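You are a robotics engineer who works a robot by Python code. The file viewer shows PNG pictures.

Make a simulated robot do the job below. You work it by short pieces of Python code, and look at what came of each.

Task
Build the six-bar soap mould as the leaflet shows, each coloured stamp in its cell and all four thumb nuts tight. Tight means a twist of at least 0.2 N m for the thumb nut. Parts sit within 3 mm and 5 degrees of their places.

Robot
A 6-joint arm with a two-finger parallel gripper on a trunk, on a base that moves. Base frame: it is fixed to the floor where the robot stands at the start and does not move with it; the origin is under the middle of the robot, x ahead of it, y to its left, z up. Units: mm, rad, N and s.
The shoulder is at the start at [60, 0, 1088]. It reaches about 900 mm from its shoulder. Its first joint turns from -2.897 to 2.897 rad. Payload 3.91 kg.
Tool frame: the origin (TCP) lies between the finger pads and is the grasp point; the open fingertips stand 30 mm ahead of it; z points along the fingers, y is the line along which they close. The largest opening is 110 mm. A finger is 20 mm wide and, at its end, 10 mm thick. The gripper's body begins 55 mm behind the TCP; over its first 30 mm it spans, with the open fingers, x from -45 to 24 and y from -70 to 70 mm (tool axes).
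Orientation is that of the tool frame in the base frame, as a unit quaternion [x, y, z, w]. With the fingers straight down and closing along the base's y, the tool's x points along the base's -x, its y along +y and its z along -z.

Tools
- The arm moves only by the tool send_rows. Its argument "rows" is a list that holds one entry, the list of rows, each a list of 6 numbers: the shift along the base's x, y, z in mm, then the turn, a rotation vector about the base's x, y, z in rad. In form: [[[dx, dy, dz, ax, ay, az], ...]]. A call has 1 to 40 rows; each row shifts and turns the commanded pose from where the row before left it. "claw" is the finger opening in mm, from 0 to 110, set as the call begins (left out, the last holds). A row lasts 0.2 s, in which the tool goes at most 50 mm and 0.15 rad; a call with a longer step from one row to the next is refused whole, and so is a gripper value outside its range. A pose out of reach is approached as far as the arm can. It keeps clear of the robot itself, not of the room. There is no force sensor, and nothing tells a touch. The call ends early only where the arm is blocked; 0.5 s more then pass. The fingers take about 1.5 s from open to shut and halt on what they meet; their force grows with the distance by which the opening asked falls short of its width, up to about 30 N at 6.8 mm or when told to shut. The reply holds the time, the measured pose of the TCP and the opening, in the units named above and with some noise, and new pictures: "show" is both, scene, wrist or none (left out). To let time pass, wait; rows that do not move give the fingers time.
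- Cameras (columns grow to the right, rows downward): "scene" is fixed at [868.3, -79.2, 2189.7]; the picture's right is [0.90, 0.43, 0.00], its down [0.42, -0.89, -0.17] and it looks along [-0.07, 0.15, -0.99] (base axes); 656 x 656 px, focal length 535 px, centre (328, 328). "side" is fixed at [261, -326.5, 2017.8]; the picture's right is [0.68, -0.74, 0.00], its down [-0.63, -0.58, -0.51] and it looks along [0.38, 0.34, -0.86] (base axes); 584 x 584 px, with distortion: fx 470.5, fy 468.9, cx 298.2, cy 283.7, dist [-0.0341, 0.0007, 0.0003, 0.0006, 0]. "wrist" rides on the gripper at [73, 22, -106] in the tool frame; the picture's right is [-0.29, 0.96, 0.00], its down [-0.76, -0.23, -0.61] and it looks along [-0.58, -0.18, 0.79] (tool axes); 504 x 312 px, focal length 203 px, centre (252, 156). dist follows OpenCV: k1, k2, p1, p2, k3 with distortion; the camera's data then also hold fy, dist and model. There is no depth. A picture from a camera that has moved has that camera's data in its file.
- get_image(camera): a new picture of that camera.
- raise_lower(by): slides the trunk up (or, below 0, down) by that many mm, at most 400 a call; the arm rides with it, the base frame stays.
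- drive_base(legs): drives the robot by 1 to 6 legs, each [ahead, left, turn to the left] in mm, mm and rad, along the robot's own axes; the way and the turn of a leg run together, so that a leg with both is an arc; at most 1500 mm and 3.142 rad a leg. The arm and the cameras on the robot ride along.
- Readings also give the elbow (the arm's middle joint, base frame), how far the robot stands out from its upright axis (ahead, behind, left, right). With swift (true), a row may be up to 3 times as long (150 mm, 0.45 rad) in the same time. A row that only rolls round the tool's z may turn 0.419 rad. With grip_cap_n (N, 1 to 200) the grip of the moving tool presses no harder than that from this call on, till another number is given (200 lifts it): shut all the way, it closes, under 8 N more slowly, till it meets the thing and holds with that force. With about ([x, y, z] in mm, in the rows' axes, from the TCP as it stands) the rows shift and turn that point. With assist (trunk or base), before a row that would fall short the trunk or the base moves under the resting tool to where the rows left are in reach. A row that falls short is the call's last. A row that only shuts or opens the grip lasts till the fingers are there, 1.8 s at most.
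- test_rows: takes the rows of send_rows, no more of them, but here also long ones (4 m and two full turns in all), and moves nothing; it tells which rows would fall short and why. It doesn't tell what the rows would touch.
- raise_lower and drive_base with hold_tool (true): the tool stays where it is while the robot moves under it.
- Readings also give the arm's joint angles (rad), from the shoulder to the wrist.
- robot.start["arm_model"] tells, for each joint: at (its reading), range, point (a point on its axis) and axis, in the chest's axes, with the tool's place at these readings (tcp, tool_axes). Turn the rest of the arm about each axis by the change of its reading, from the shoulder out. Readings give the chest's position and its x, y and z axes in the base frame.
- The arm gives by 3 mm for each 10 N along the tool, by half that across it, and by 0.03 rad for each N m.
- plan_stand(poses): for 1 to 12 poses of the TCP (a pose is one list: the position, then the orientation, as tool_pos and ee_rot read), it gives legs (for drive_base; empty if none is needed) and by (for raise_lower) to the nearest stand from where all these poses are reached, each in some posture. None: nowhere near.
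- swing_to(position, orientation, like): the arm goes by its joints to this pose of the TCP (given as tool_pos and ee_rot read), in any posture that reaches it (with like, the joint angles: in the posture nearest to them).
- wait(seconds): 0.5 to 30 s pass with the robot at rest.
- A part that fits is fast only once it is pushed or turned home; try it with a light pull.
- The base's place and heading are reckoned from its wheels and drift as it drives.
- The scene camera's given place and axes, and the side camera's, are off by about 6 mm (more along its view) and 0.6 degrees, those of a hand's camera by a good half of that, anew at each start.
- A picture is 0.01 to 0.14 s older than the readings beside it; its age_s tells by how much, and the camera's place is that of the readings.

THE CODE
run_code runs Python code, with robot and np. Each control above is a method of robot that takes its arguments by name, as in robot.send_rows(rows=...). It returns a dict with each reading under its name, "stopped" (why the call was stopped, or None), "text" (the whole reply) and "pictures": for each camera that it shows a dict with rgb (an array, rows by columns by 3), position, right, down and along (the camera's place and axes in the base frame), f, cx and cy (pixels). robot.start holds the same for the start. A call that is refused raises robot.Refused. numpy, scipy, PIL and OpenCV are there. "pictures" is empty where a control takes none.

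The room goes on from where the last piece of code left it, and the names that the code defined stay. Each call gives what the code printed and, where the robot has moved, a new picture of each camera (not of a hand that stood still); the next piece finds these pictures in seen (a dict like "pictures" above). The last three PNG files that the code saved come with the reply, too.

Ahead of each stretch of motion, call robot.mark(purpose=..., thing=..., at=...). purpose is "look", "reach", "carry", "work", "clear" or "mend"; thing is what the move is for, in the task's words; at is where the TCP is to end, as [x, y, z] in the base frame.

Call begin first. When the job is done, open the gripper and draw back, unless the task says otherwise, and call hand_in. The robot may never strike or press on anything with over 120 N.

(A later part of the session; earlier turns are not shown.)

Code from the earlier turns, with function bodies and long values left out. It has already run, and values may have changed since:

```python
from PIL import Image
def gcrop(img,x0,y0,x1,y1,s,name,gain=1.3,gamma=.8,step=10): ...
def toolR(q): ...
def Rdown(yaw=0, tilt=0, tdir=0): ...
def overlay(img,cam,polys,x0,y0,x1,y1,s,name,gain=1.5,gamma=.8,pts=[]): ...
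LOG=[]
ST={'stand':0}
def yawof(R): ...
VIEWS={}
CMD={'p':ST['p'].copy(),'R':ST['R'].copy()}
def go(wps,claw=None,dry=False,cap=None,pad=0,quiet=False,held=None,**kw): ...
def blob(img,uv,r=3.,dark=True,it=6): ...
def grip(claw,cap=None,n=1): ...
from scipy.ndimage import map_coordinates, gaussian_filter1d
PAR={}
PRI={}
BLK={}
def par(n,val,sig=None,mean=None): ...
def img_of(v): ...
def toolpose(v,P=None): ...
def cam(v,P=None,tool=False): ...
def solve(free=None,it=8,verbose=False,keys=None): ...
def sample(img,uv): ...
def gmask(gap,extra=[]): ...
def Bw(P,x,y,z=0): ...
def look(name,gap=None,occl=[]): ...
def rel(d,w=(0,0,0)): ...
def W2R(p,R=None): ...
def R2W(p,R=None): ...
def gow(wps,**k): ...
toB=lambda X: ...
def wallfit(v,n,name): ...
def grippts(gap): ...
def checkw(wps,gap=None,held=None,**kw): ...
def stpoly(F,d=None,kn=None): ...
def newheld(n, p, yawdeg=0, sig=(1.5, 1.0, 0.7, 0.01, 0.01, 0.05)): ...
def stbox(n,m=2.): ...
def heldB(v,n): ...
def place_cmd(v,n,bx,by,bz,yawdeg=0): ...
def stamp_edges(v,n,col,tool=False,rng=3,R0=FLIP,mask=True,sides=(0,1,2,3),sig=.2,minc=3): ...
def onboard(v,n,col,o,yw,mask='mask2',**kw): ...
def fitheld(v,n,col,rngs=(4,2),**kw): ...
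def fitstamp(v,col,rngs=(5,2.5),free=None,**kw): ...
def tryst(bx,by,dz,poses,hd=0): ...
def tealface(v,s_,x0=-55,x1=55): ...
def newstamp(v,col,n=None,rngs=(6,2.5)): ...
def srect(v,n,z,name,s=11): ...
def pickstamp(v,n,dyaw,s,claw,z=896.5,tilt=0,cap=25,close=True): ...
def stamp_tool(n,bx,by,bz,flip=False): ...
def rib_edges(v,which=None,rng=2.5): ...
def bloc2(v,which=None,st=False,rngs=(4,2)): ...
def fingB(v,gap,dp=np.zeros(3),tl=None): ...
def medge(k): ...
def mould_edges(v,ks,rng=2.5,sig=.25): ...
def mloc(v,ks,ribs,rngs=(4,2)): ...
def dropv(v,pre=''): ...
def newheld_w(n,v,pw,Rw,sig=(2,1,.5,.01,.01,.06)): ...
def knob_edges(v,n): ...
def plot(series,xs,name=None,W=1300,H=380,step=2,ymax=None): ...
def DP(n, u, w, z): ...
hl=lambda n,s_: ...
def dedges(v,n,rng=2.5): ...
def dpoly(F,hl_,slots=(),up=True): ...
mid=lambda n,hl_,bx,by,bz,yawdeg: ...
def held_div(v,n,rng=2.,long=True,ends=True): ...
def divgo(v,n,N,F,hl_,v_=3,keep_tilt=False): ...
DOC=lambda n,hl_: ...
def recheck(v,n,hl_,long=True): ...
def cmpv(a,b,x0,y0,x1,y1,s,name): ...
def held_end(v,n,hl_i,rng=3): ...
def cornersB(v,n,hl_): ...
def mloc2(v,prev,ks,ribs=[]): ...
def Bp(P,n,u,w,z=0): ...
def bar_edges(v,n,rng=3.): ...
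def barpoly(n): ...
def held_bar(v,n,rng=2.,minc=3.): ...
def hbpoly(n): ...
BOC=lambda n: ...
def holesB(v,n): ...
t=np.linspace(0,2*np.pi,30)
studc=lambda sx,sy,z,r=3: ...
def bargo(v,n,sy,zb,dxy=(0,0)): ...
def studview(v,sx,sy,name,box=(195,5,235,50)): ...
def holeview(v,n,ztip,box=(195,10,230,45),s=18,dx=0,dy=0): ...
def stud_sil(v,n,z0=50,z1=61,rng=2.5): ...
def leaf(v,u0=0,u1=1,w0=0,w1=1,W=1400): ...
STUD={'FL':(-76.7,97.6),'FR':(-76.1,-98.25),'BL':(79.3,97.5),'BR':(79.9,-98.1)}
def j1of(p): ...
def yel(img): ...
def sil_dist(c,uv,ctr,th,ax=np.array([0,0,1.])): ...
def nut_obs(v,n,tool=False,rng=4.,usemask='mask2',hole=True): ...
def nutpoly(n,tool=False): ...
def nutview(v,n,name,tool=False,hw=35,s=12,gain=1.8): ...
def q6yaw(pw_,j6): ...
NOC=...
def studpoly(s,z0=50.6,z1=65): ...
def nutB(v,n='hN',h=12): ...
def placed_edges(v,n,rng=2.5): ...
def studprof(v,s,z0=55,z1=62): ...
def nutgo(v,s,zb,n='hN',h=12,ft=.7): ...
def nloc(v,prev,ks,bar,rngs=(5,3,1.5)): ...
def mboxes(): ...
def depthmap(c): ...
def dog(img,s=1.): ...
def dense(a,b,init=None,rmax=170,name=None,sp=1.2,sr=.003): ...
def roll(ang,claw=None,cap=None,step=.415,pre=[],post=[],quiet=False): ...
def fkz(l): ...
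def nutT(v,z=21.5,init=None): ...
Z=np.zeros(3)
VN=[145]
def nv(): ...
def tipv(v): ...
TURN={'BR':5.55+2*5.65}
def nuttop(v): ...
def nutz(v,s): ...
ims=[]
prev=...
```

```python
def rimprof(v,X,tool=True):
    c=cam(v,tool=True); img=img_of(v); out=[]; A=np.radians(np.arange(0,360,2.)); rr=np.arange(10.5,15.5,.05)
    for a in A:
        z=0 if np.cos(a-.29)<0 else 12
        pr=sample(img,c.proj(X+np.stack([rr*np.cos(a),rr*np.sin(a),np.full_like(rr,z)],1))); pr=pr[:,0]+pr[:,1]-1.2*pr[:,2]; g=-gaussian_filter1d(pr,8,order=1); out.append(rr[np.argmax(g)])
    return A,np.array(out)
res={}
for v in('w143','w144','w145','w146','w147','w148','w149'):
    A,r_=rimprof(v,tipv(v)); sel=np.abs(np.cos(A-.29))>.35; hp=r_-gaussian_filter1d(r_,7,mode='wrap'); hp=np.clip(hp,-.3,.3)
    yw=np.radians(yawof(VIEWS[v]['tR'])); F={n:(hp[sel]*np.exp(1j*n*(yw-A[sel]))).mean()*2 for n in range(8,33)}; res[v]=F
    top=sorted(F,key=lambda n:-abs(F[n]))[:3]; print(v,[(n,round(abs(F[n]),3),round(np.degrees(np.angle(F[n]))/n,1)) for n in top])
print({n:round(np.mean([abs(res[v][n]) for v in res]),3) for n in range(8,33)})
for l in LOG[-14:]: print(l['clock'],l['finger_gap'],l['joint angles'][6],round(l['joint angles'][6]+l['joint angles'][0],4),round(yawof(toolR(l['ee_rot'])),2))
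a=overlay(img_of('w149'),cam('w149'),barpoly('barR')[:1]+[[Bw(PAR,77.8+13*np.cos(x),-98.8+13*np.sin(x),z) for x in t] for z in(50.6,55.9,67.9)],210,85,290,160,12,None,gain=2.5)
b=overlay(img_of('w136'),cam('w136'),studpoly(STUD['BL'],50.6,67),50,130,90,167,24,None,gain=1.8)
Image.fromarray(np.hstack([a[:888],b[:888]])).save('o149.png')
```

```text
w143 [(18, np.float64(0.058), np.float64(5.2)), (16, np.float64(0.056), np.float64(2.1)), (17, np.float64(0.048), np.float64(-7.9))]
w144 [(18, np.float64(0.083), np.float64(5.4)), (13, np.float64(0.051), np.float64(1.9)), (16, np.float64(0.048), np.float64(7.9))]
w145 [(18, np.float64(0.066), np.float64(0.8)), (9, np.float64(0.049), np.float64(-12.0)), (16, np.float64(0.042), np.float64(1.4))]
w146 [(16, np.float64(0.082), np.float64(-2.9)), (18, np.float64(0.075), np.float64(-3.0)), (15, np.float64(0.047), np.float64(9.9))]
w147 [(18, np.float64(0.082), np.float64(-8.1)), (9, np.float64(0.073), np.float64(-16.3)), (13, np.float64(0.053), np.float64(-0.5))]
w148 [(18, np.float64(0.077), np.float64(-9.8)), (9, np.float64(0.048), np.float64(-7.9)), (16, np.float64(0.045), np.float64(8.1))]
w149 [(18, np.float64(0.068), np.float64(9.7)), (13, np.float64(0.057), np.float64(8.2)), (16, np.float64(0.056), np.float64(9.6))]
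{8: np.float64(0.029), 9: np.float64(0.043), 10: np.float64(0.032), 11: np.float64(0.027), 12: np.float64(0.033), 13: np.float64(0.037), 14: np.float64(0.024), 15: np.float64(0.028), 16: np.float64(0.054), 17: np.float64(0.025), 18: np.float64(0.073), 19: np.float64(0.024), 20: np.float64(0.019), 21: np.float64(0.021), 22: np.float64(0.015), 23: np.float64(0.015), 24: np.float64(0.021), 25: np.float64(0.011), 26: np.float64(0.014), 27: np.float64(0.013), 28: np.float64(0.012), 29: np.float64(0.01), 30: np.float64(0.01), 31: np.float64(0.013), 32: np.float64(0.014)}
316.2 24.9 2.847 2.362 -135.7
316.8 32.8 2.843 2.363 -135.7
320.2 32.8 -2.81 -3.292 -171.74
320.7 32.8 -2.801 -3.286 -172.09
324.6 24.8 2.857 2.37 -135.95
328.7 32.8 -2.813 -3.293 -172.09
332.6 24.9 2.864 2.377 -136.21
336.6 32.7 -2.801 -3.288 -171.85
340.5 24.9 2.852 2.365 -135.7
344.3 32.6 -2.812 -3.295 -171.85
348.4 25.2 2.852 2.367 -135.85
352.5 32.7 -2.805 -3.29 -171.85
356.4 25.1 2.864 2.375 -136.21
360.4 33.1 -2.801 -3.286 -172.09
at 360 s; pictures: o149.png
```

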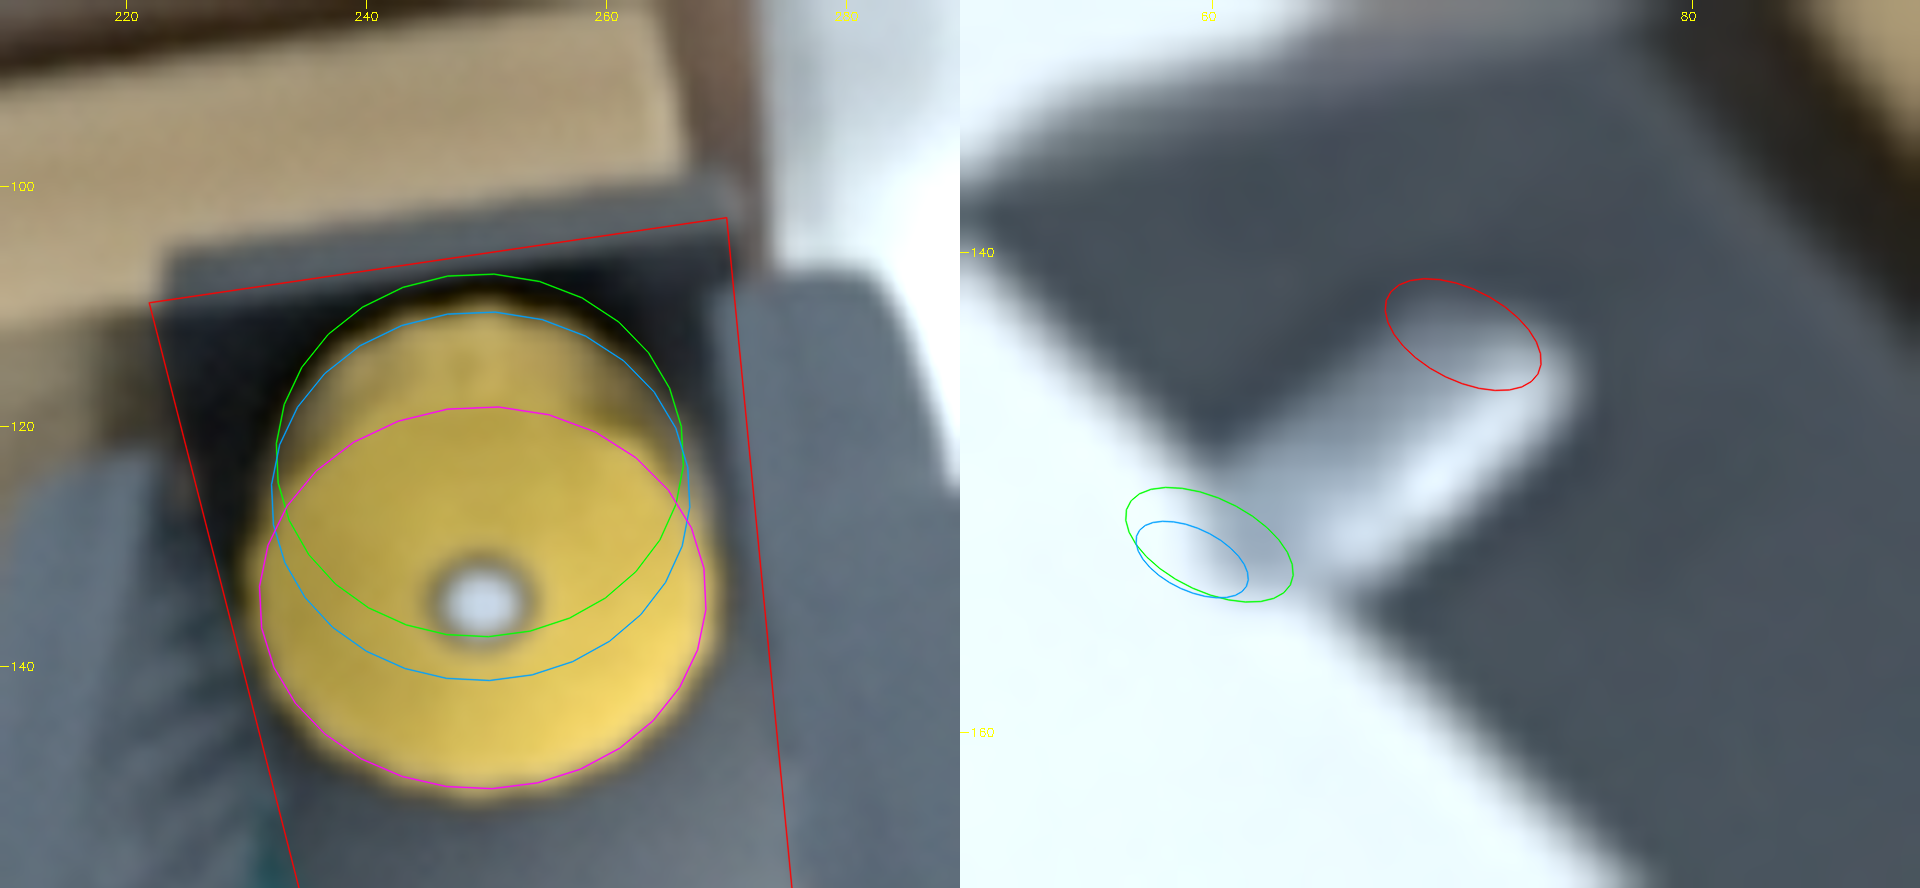

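```python
print([k for k,b in BLK.items() if 'p_n1' in b[0] or 'p_n3' in b[0]], PRI['p_n1'])
nb=[]
for v,w in VIEWS.items():
    if 'fixed' in w or 'dv_'+v not in PAR: continue
    c=cam(v)
    for n in('p_n1','p_n2','p_n3','p_n4'):
        if n=='p_n2' and int(v[1:])>134: continue
        D=PAR[n]-c.p; d=D@c.R[2]
        if d<30: continue
        u=c.proj(PAR[n])
        if 12<u[0]<492 and 12<u[1]<300 and not w.get('mask',gmask(50))[int(u[1]),int(u[0])]:
            el=np.degrees(np.arctan2(-D[2],np.hypot(D[0],D[1]))); pxs=np.linalg.norm(c.proj(PAR[n]+[0,0,1])-u); nb.append((-pxs,el,v,n,u))
nb.sort(key=lambda x:x[0]); ims=[]
for p_,el,v,n,u in nb[:8]:
    print(round(-p_,2),round(el),v,n,u); x0=int(np.clip(u[0]-35,0,434)); y0=int(np.clip(u[1]-35,0,242))
    ims.append(overlay(img_of(v),cam(v),[[PAR[n]+[13*np.cos(x),13*np.sin(x),z] for x in t] for z in(0,-12)],x0,y0,x0+70,y0+70,7,None,gain=1.6))
Image.fromarray(np.vstack([np.hstack(ims[:4]),np.hstack(ims[4:])])).save('nuts.png')
nb.sort(key=lambda x:x[1]); ims=[]
for p_,el,v,n,u in nb[:8]:
    print(round(-p_,2),round(el),v,n,u); x0=int(np.clip(u[0]-20,0,464)); y0=int(np.clip(u[1]-20,0,272))
    ims.append(gcrop(img_of(v),x0,y0,x0+40,y0+40,12,None,gain=1.8))
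Image.fromarray(np.vstack([np.hstack(ims[:4]),np.hstack(ims[4:])])).save('nuts2.png')
```

```text
[('S', 'n1'), ('D', 'n1'), ('S', 'n3'), ('D', 'n3'), ('w0', 'n3'), ('w0', 'n1'), ('w1', 'n3'), ('w1', 'n1'), ('w2', 'n1'), ('lev', 1), ('w14', 'n3'), ('w14', 'n1')] (array([645.4 , -45.46, 869.55]), array([1000., 1000., 1000.]))
0.95 52 w77 p_n3 [367.03 109.55]
0.76 59 w134 p_n2 [248.44 132.93]
0.62 42 w69 p_n1 [245.66 149.73]
0.59 71 w134 p_n1 [295.25  69.27]
0.58 71 w135 p_n1 [297.54  68.18]
0.58 63 w133 p_n2 [249.44 116.34]
0.56 49 w14 p_n1 [383.79 111.15]
0.55 61 w76 p_n3 [336.81  85.06]
0.62 42 w69 p_n1 [245.66 149.73]
0.54 45 w14 p_n2 [371.9  144.91]
0.56 49 w14 p_n1 [383.79 111.15]
0.21 51 w0 p_n3 [262.6  160.93]
0.95 52 w77 p_n3 [367.03 109.55]
0.76 59 w134 p_n2 [248.44 132.93]
0.55 61 w76 p_n3 [336.81  85.06]
0.24 61 w1 p_n2 [367.58  47.33]
at 360 s; pictures: nuts.png, nuts2.png
```

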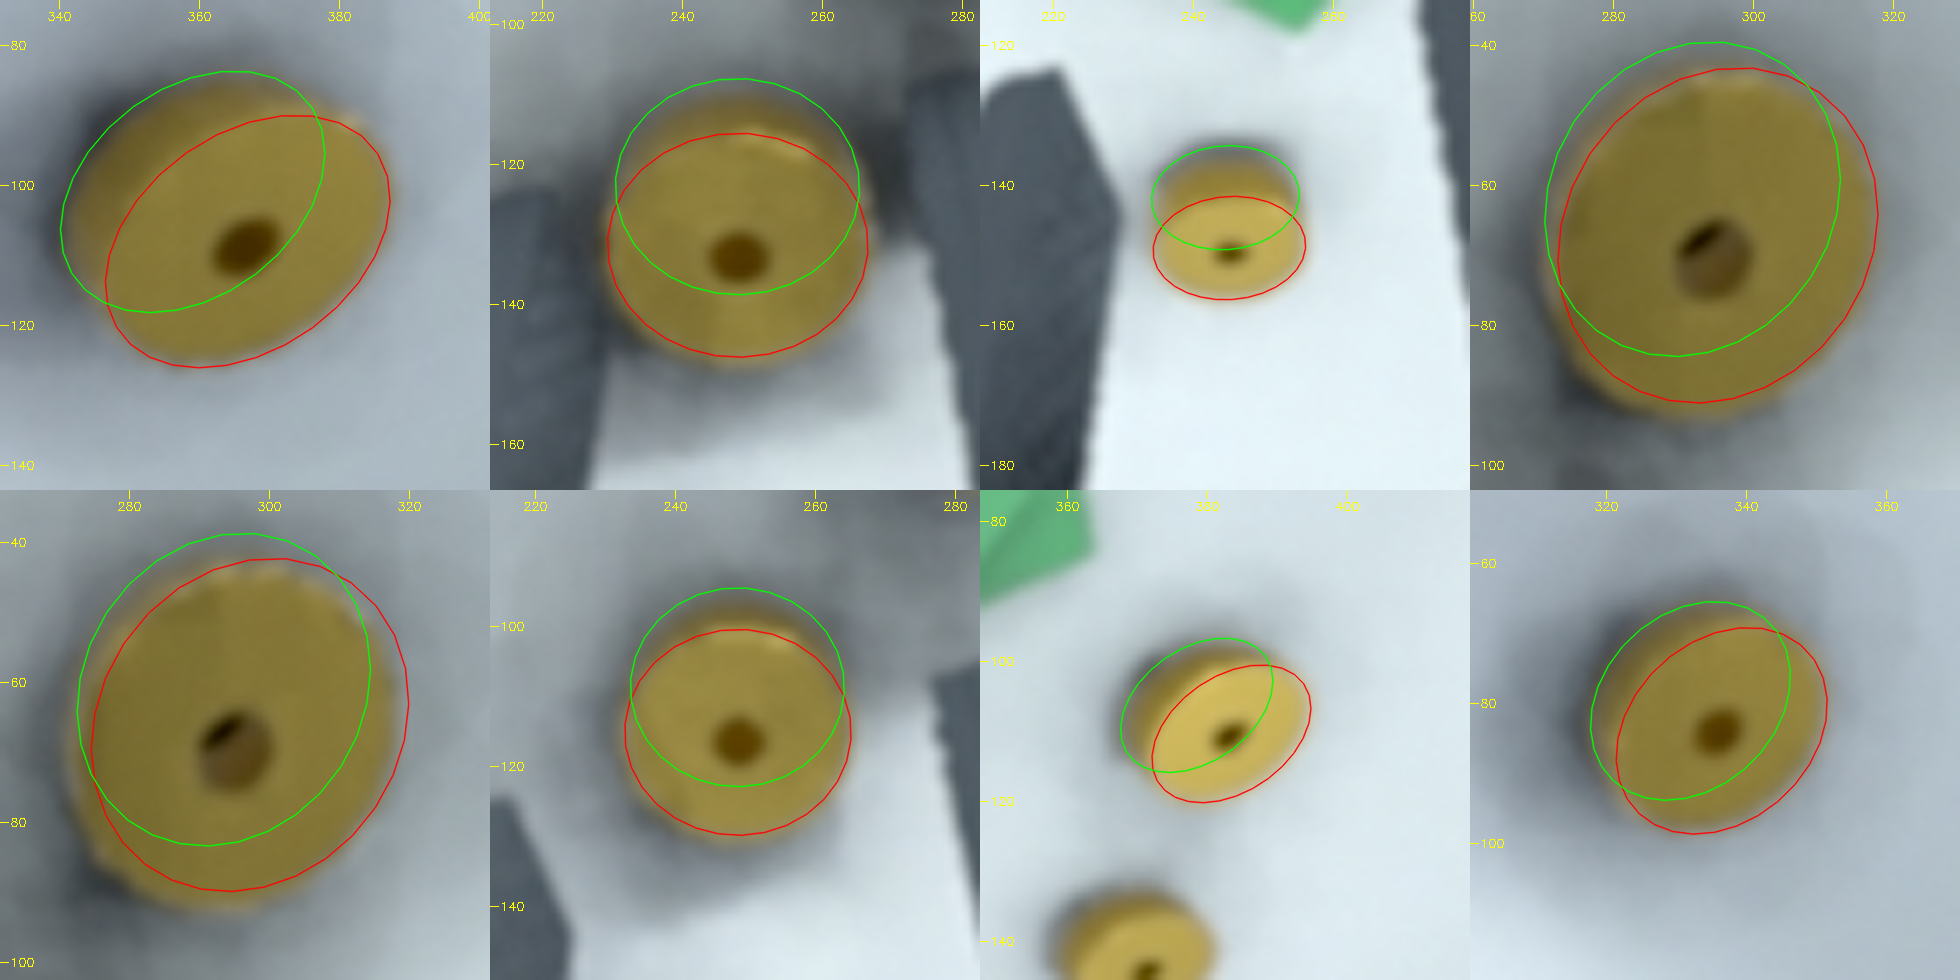

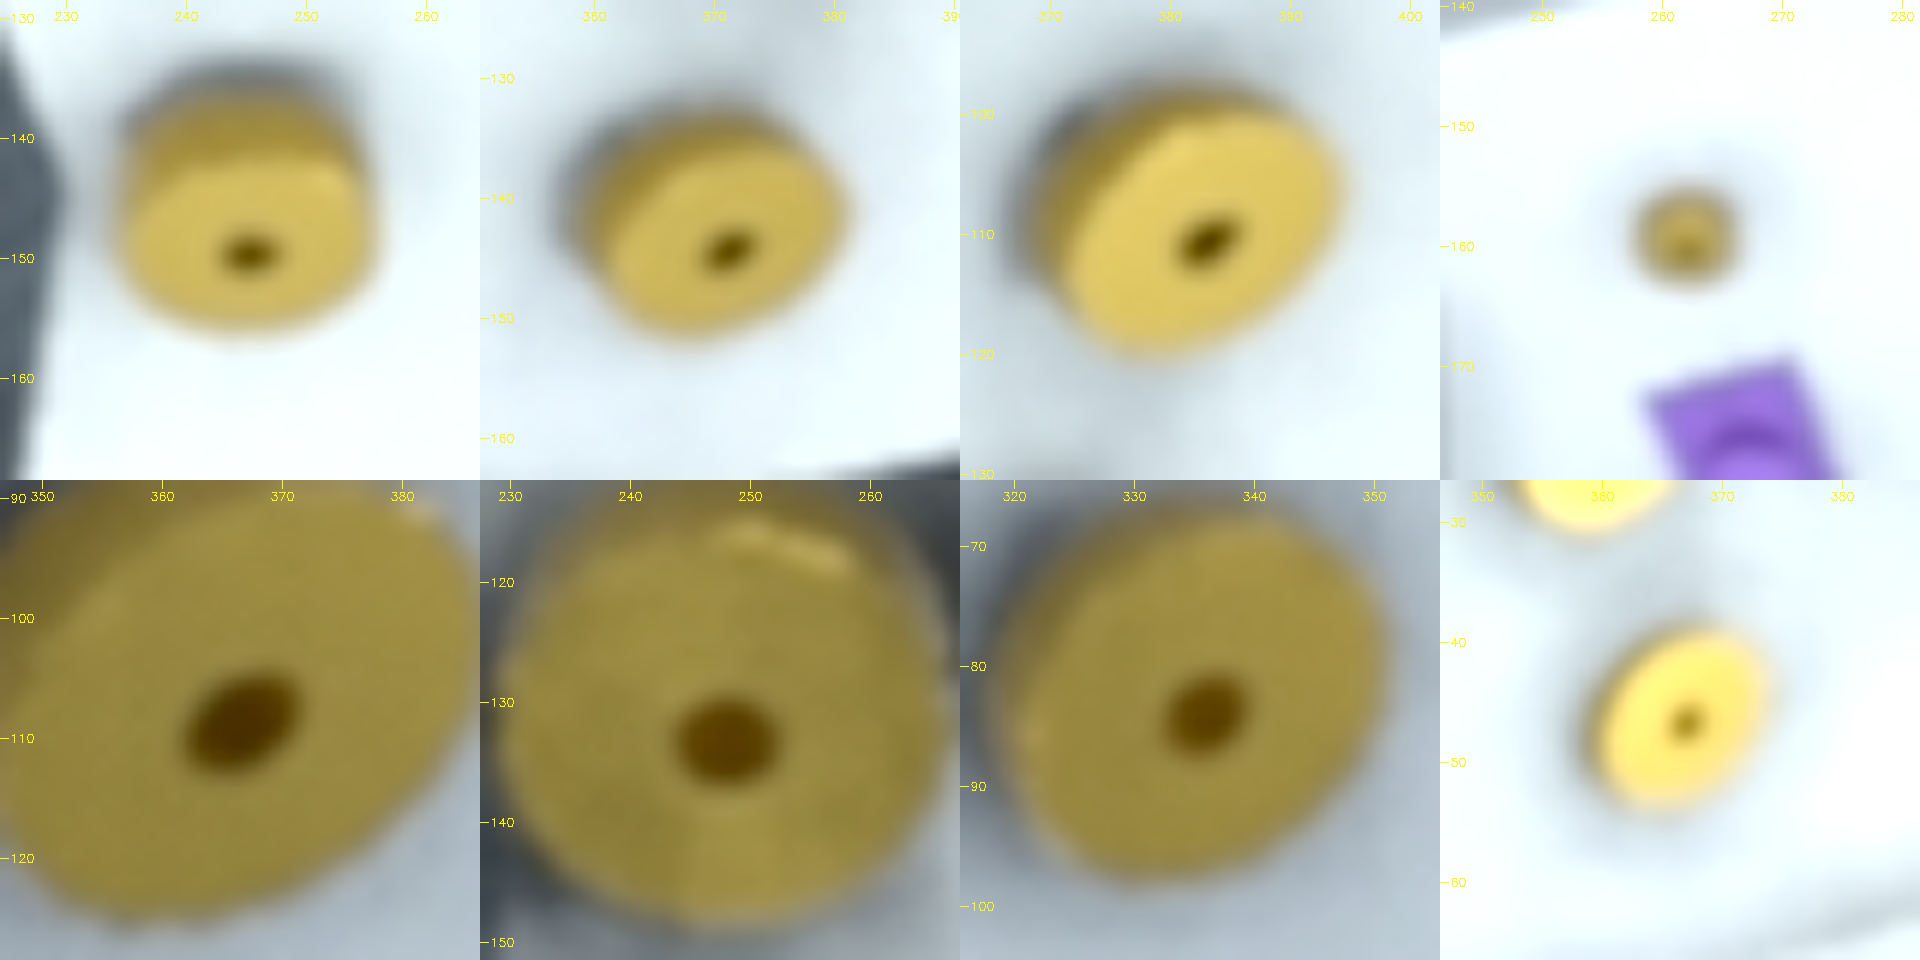

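```python
def yawB(v): pt,Rt=toolpose(v); return np.arctan2(-Rt[1,0],-Rt[0,0])
def yawC(): return np.arctan2(-CMD['R'][1,0],-CMD['R'][0,0])
def lagv(ref):
    v=nv(); look(v,occl=[NOC]); dense(ref,v,rmax=170,sr=.01); d=(yawB(v)-yawC()-PAR['st%d'%ST['stand']][2]+np.pi)%(2*np.pi)-np.pi; print(v,'lag by picture %.4f'%d,'gap',ST['gap'],'J6',ST['r']['joint angles'][6]); return v,d
print('open, before: %.4f'%((yawB('w149')-yawC()-PAR['st4'][2]+np.pi)%(2*np.pi)-np.pi))
robot.mark(purpose='work',thing='thumb nut',at=list(CMD['p']))
r=roll(.05,claw=0,pre=[Z]); lagv('w149')
r=roll(.06); lagv('w149')
```

```text
open, before: -0.0003
t 361.4 pos [734.3, 372.3, 965.9] gap 24.9 q [-0.487, 0.665, 0.0, 1.805, -0.01, 0.677, -2.754] err [2.17 0.4  0.14] [-0.0117, 0.0082, 0.0022] chest 1147.6 [0.0007, 0.0007] [5.76, -0.175]
n 6697 corr 0.989 [-0.1504, -0.5274, 0.599, -0.0031, -0.0014, -0.0004] sd [0.32 0.35 0.57]
w150 lag by picture 0.0041 gap 24.9 J6 -2.754
t 361.9 pos [734.2, 372.2, 966.0] gap 24.9 q [-0.485, 0.665, 0.0, 1.805, -0.007, 0.679, -2.707] err [2.07 0.3  0.24] [-0.0118, 0.0124, 0.0122] chest 1147.6 [0.0008, 0.0005] [5.585, -0.175]
n 6449 corr 0.979 [-0.8504, -1.3408, 1.3505, -0.0038, -0.0013, 0.0013] sd [0.35 0.37 0.6 ]
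w151 lag by picture 0.0133 gap 24.9 J6 -2.707
at 362 s; pictures: scene, wrist, side
```

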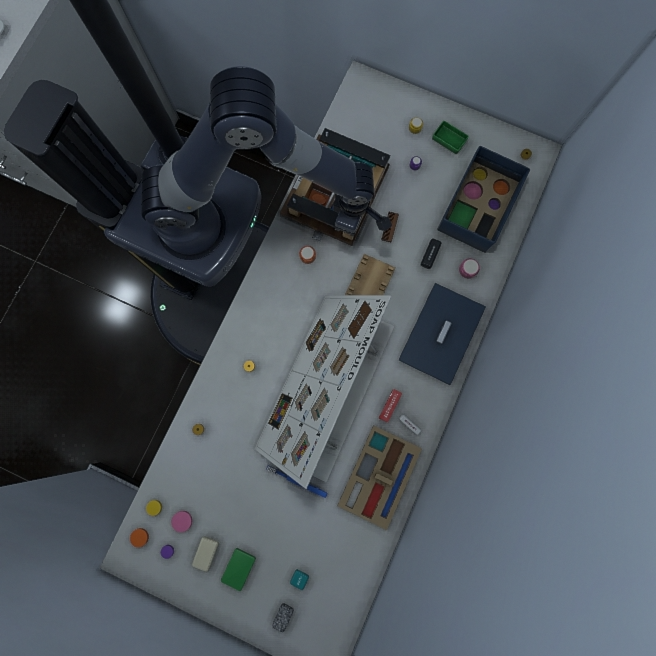

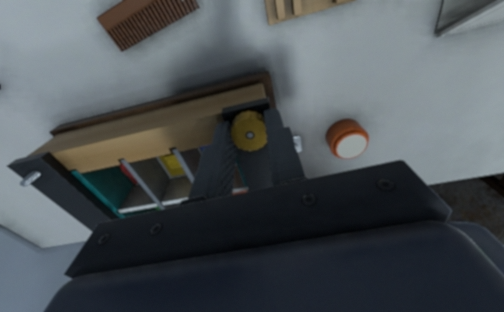

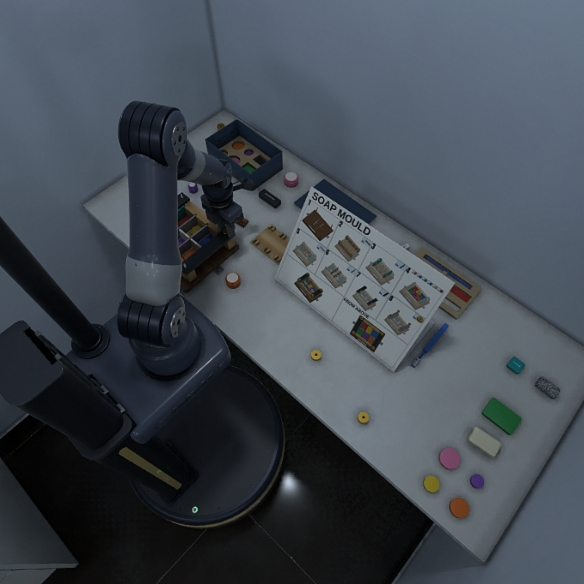

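```python
r=roll(.06); lagv('w149')
Image.fromarray(np.hstack([gcrop(img_of(v),215,85,285,160,8,None,gain=2) for v in('w150','w151','w152')])).save('c152.png')
```

```text
t 362.4 pos [733.7, 370.4, 966.6] gap 25.2 q [-0.485, 0.665, 0.0, 1.806, -0.01, 0.674, -2.642] err [ 1.57 -1.5   0.84] [-0.0117, 0.0067, 0.0122] chest 1147.7 [0.0007, 0.0006] [5.585, -0.349]
n 5954 corr 0.961 [-0.7194, 0.0479, 0.9937, -0.0033, -0.0009, 0.002] sd [0.41 0.42 0.65]
w152 lag by picture 0.0130 gap 25.2 J6 -2.642
at 362 s; pictures: scene, wrist, side, c152.png
```

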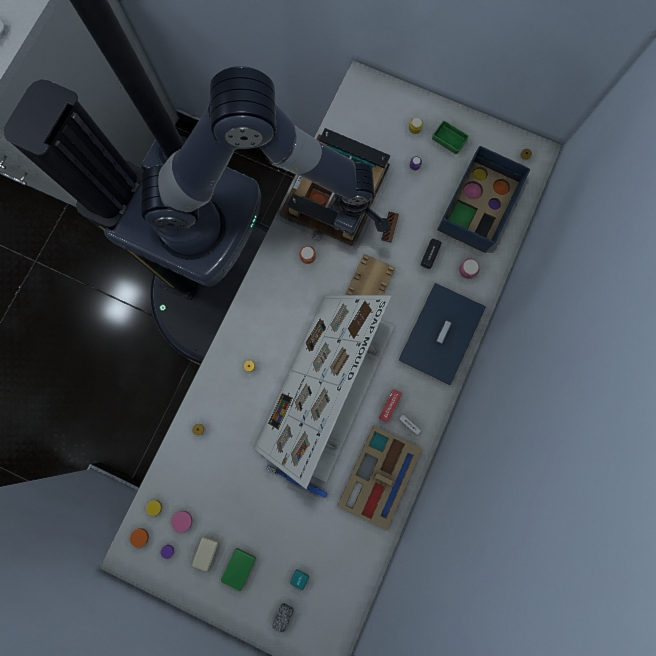

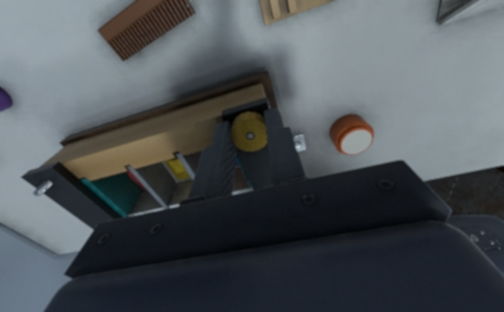

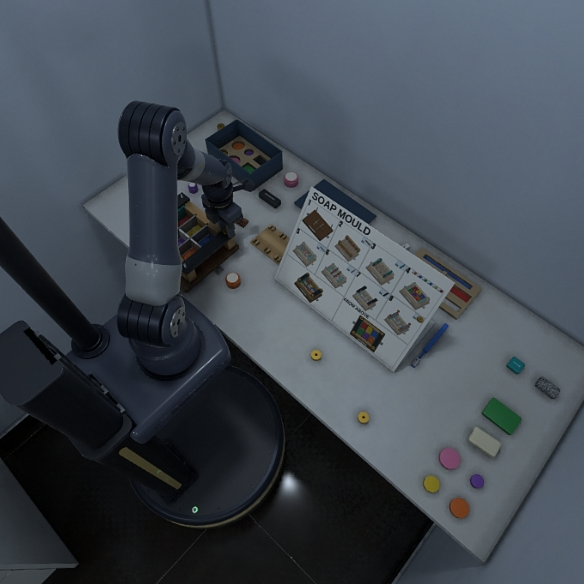

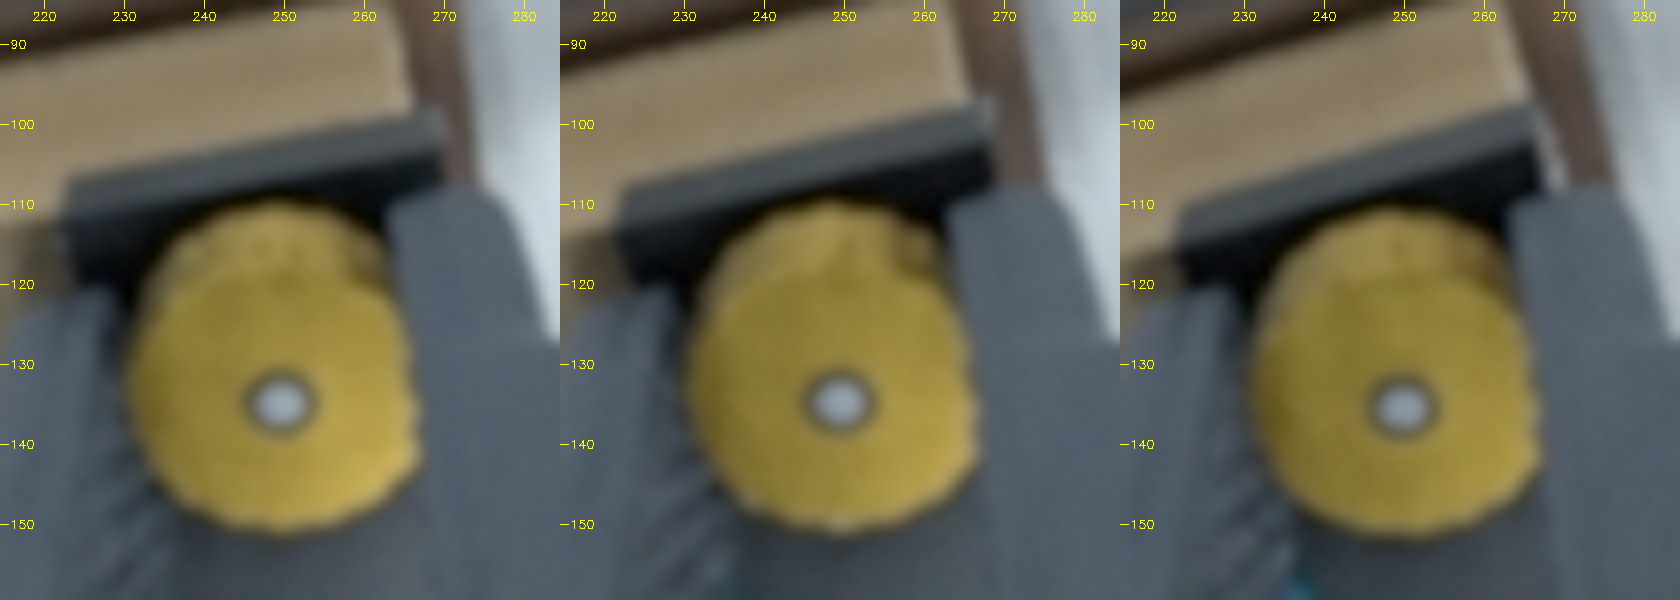

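```python
robot.mark(purpose='clear',thing='thumb nut',at=list(CMD['p']+[0,0,40]))
grip(38); v,d=lagv('w149')
def facet(v):
    A,r_=rimprof(v,tipv(v)); sel=np.abs(np.cos(A-.29))>.35; hp=np.clip(r_-gaussian_filter1d(r_,7,mode='wrap'),-.3,.3); F=(hp[sel]*np.exp(18j*(yawB(v)-A[sel]))).mean()*2; return round(abs(F),3),round(np.degrees(np.angle(F))/18,1)
print([facet(x) for x in('w147','w148','w149',v)], nutz(v,(77.8,-98.6)))
pw,Rw=R2W(CMD['p'],CMD['R']); n=PAR['N1']; print(n)
wl=(np.array([655,150,950.]),Rdown(150))
wps=[(pw+[0,0,32],Rw),(np.array([690,270,992.]),Rdown(168)),wl]
m,qs=checkw(wps,gap=38,blend=25,v=40,w=.14)
c=cam(v,tool=True); print(c.proj(wl[1].T@(Bw(PAR,78,-98.6,55)-wl[0])))
```

```text
t 362.9 pos [731.9, 373.1, 966.0] yaw 178.40 z-axis [-0.0021, -0.006, -1.0] gap 38.2 stopped None q [-0.485, 0.665, 0.0, 1.805, -0.003, 0.674, -2.637] base [326.8, 199.7, -0.014] chest z 1147.7
n 5553 corr 0.962 [-0.3467, -0.8423, 0.6328, -0.0058, -0.0007, 0.0028] sd [0.4  0.4  0.67]
w153 lag by picture 0.0037 gap 38.2 J6 -2.637
[(np.float64(0.082), np.float64(-7.3)), (np.float64(0.077), np.float64(-9.1)), (np.float64(0.068), np.float64(-9.4)), (np.float64(0.054), np.float64(9.3))] (array([ 77.89, -98.3 ,  68.15]), array([-0.03,  1.31, 19.27]))
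[644.86 -46.   873.34]
n 10 ikerr 0.0 arm-leaf 121 grip-leaf 77 back 317 left 418 zmin 919.3 
 q min [-0.48  0.47  0.    1.81  0.    0.41 -2.77] 
 q max [ 0.15  0.62  0.    2.19  0.    0.72 -2.64] end [ 0.15  0.54  0.    2.19  0.    0.41 -2.77]
[ 46.92 230.66]
at 363 s; pictures: scene, wrist, side
```

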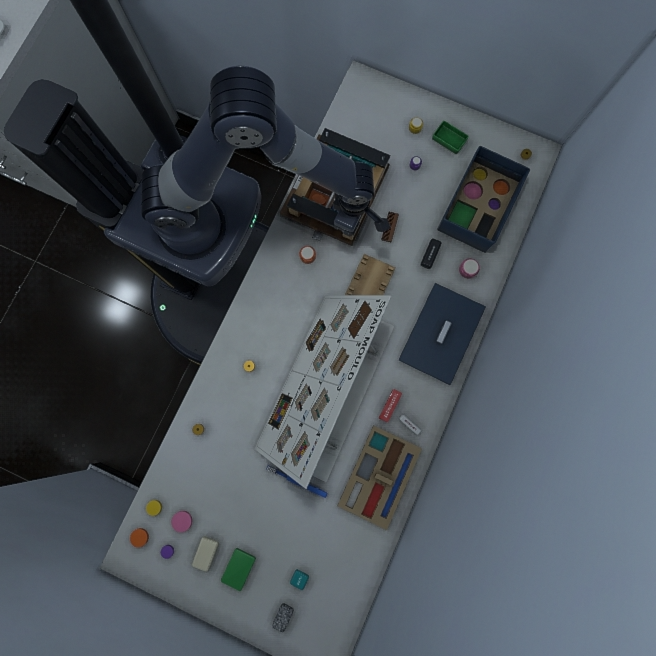

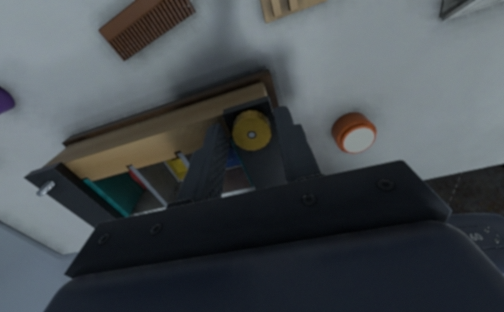

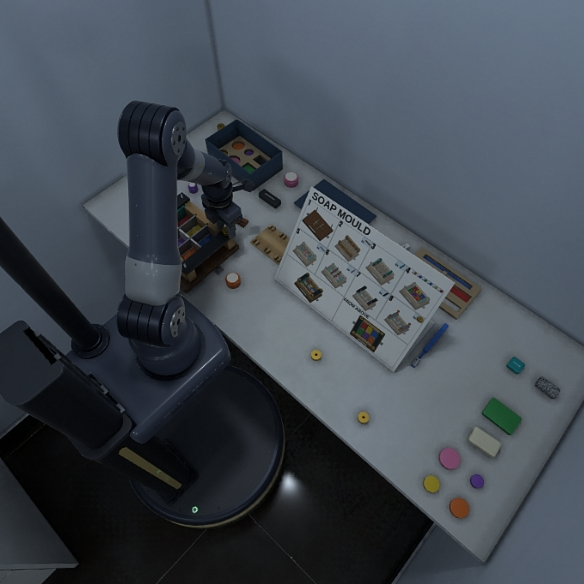

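```python
robot.mark(purpose='reach',thing='second thumb nut',at=list(W2R([n[0],n[1],895])))
r=gow(wps,blend=25,v=40,w=.14,vend=15)
v=nv(); look(v); print(v)
u=cam(v).proj(Bw(PAR,78,-98.6,55)); print(u)
x0=max(0,int(u[0]-45)); y0=int(u[1]-45)
a=gcrop(img_of(v),x0,y0,x0+90,y0+90,10,None,gain=2.5)
b=overlay(img_of(v),cam(v),barpoly('barR')[:1]+[[Bw(PAR,78.3+13*np.cos(x),-98.6+13*np.sin(x),z) for x in t] for z in(50.6,67.5)],x0,y0,x0+90,y0+90,10,None,gain=2.5)
Image.fromarray(np.hstack([a,b])).save('side.png')
```

```text
t 365.4 pos [654.3, 152.8, 949.7] yaw 149.37 z-axis [-0.0146, -0.0002, -0.9999] gap 38.2 stopped None q [0.152, 0.55, 0.0, 2.175, -0.003, 0.431, -2.768] base [326.8, 199.7, -0.014] chest z 1148.0
  err [ 0.11  0.13 -0.3 ] [-0.0001, 0.0146, 0.0031]
w154
[ 46.24 232.24]
at 365 s; pictures: scene, wrist, side, side.png
```

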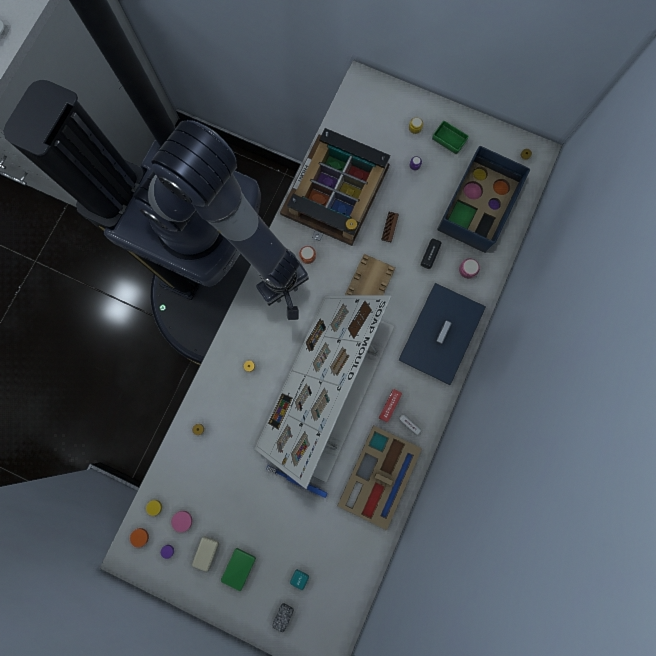

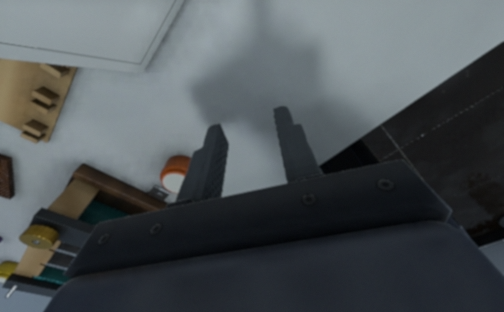

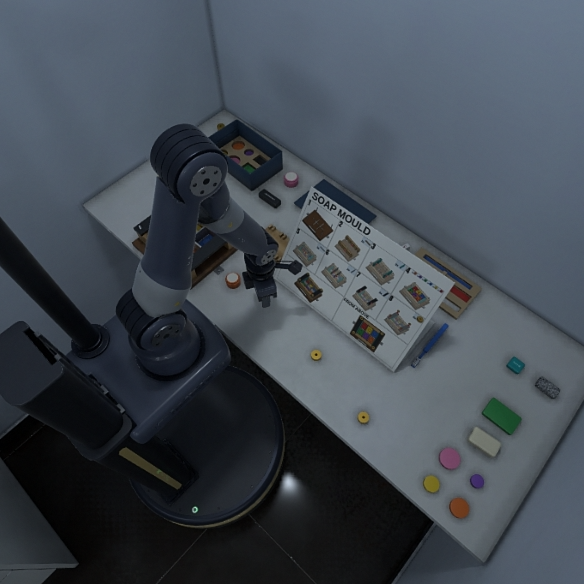

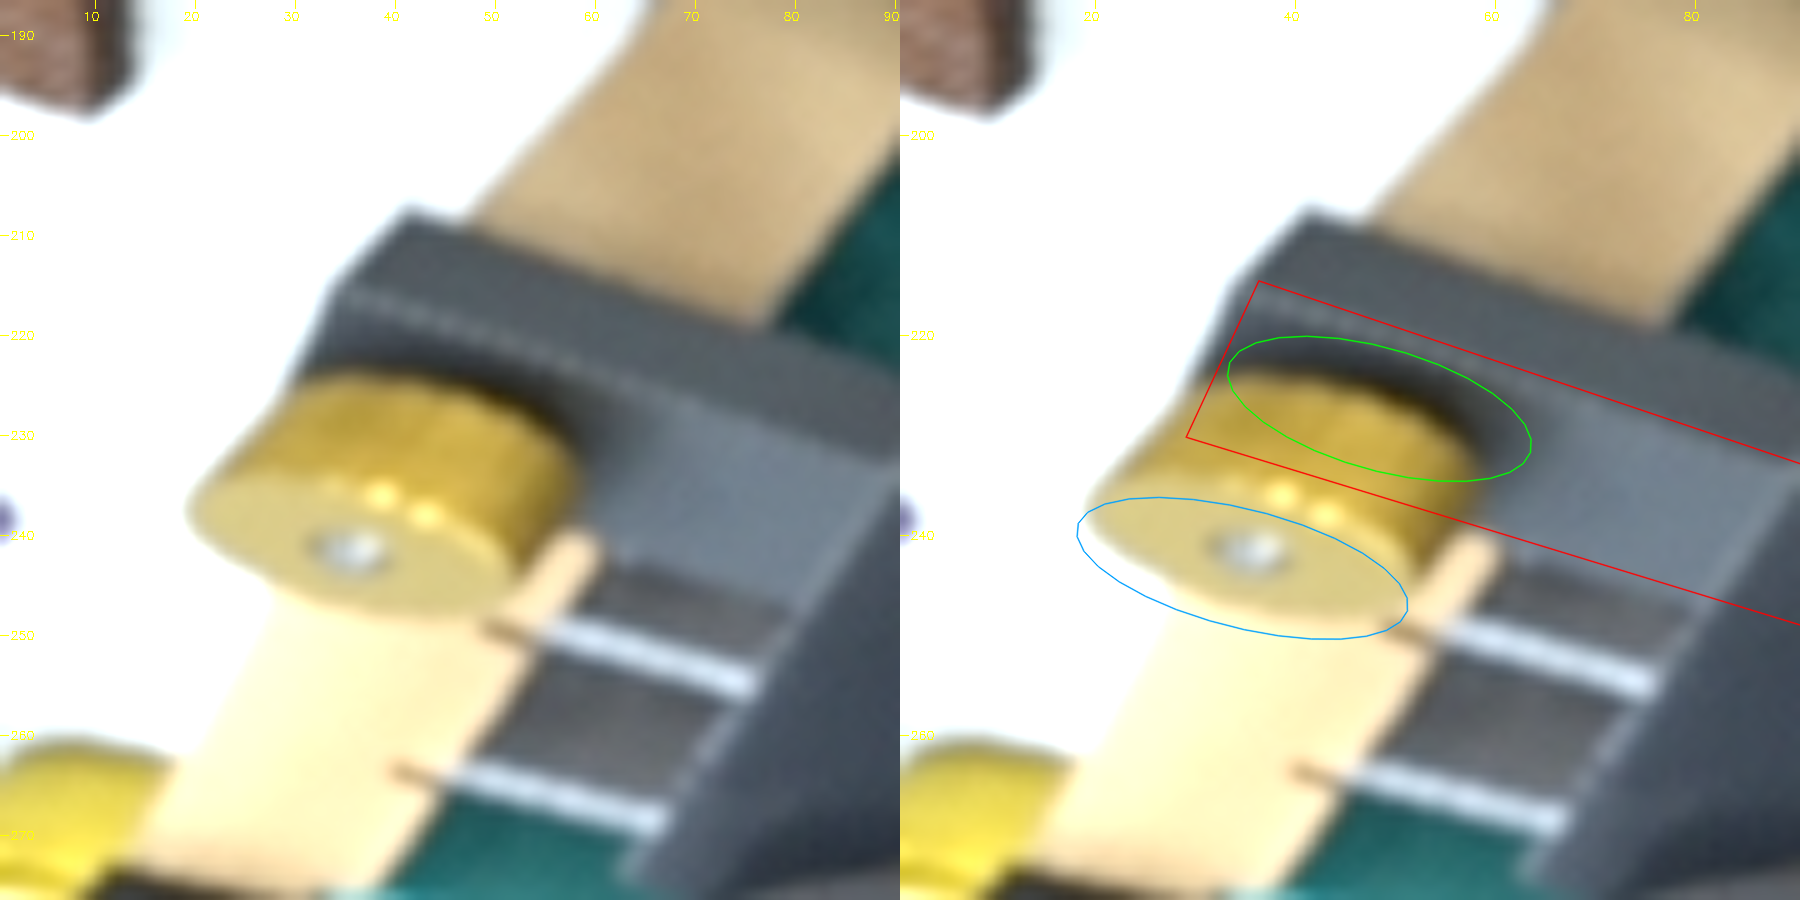

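```python
v='w154'; VIEWS[v]['mask']=gmask(38)
hl_,hw_,th=PAR['bard']
c=cam(v)
# colour profile along the vertical through the nut's near rim, and through the bar's near face
def vprof(v,P0,zs): 
    U=cam(v).proj(np.array([P0+[0,0,z] for z in zs])); return sample(img_of(v),U)
d=toB(c.p)[:2]-[78.3,-98.6]; print(d,np.degrees(np.arctan2(toB(c.p)[2]-55,np.linalg.norm(d)))); d/=np.linalg.norm(d)
zs=np.arange(30,82,.5); P0=Bw(PAR,78.3+13*d[0],-98.6+13*d[1],0); pr=vprof(v,P0,zs)
for z,q in zip(zs[::2],pr[::2]): print(z,np.round(q).astype(int).tolist(),end=' | ')
print(); P1=Bw(PAR,60,-98.4-hw_,0); zs=np.arange(36,70,1.); pr=vprof(v,P1,zs)
for z,q in zip(zs,pr): print(z,np.round(q).astype(int).tolist(),end=' | ')
print()
c=cam('w69'); d=(c.p-PAR['p_n1'])[:2]; d/=np.linalg.norm(d); zs=np.arange(-24,22,1.); pr=vprof('w69',PAR['p_n1']+np.r_[13*d,0],zs)
for z,q in zip(zs,pr): print(z,np.round(q).astype(int).tolist(),end=' | ')
gcrop(img_of('w154'),10,200,80,260,20,'side.png',gain=1.5)
```

```text
[ -22.81 -274.24] 22.862770728250865
30.0 [73, 62, 43] | 31.0 [73, 62, 43] | 32.0 [73, 62, 43] | 33.0 [73, 62, 43] | 34.0 [73, 62, 43] | 35.0 [72, 61, 43] | 36.0 [70, 60, 42] | 37.0 [67, 58, 41] | 38.0 [65, 55, 40] | 39.0 [60, 52, 39] | 40.0 [50, 46, 36] | 41.0 [38, 36, 32] | 42.0 [28, 30, 29] | 43.0 [26, 29, 30] | 44.0 [26, 30, 31] | 45.0 [26, 29, 31] | 46.0 [26, 29, 31] | 47.0 [26, 30, 32] | 48.0 [28, 31, 33] | 49.0 [31, 34, 36] | 50.0 [30, 33, 35] | 51.0 [22, 24, 25] | 52.0 [16, 17, 17] | 53.0 [12, 12, 11] | 54.0 [13, 11, 5] | 55.0 [27, 21, 6] | 56.0 [53, 43, 17] | 57.0 [74, 62, 25] | 58.0 [80, 66, 25] | 59.0 [80, 66, 23] | 60.0 [78, 64, 22] | 61.0 [78, 64, 21] | 62.0 [80, 66, 22] | 63.0 [82, 67, 23] | 64.0 [82, 67, 22] | 65.0 [89, 75, 28] | 66.0 [96, 83, 39] | 67.0 [90, 80, 42] | 68.0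 [85, 78, 48] | 69.0 [88, 85, 65] | 70.0 [92, 93, 86] | 71.0 [84, 87, 85] | 72.0 [75, 76, 68] | 73.0 [78, 75, 56] | 74.0 [84, 77, 52] | 75.0 [94, 86, 59] | 76.0 [113, 102, 76] | 77.0 [124, 112, 87] | 78.0 [125, 112, 87] | 79.0 [125, 112, 87] | 80.0 [126, 113, 88] | 81.0 [125, 113, 88] | 
36.0 [5, 16, 16] | 37.0 [5, 15, 15] | 38.0 [4, 15, 15] | 39.0 [4, 14, 15] | 40.0 [5, 15, 16] | 41.0 [9, 18, 19] | 42.0 [16, 22, 24] | 43.0 [23, 27, 29] | 44.0 [26, 30, 32] | 45.0 [26, 30, 32] | 46.0 [26, 30, 32] | 47.0 [25, 29, 32] | 48.0 [26, 30, 32] | 49.0 [26, 30, 33] | 50.0 [27, 31, 34] | 51.0 [30, 35, 38] | 52.0 [35, 40, 44] | 53.0 [38, 43, 48] | 54.0 [38, 43, 48] | 55.0 [37, 42, 48] | 56.0 [36, 41, 47] | 57.0 [35, 40, 46] | 58.0 [35, 40, 46] | 59.0 [34, 40, 46] | 60.0 [35, 40, 46] | 61.0 [35, 40, 46] | 62.0 [35, 40, 46] | 63.0 [36, 41, 47] | 64.0 [37, 43, 48] | 65.0 [39, 45, 50] | 66.0 [42, 46, 51] | 67.0 [37, 39, 41] | 68.0 [33, 33, 32] | 69.0 [33, 32, 30] | 
-24.0 [126, 137, 140] | -23.0 [125, 137, 140] | -22.0 [125, 136, 140] | -21.0 [125, 136, 139] | -20.0 [124, 135, 139] | -19.0 [123, 134, 137] | -18.0 [121, 132, 135] | -17.0 [116, 126, 128] | -16.0 [109, 118, 121] | -15.0 [97, 105, 107] | -14.0 [84, 92, 94] | -13.0 [71, 78, 79] | -12.0 [62, 67, 67] | -11.0 [56, 60, 57] | -10.0 [58, 59, 52] | -9.0 [61, 59, 47] | -8.0 [66, 61, 42] | -7.0 [70, 62, 37] | -6.0 [74, 64, 32] | -5.0 [76, 65, 29] | -4.0 [78, 67, 26] | -3.0 [80, 68, 25] | -2.0 [82, 69, 25] | -1.0 [85, 72, 26] | 0.0 [92, 79, 31] | 1.0 [99, 86, 35] | 2.0 [106, 92, 40] | 3.0 [110, 96, 42] | 4.0 [112, 98, 43] | 5.0 [112, 98, 43] | 6.0 [112, 98, 43] | 7.0 [112, 97, 44] | 8.0 [107, 93, 42] | 9.0 [98, 85, 37] | 10.0 [86, 73, 29] | 11.0 [67, 56, 15] | 12.0 [55, 44, 5] | 13.0 [48, 37, 0] | 14.0 [64, 53, 13] | 15.0 [81, 69, 26]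 | 16.0 [98, 85, 38] | 17.0 [105, 92, 42] | 18.0 [108, 95, 45] | 19.0 [108, 95, 47] | 20.0 [106, 95, 55] | 21.0 [109, 101, 70] |
at 365 s; pictures: side.png
```

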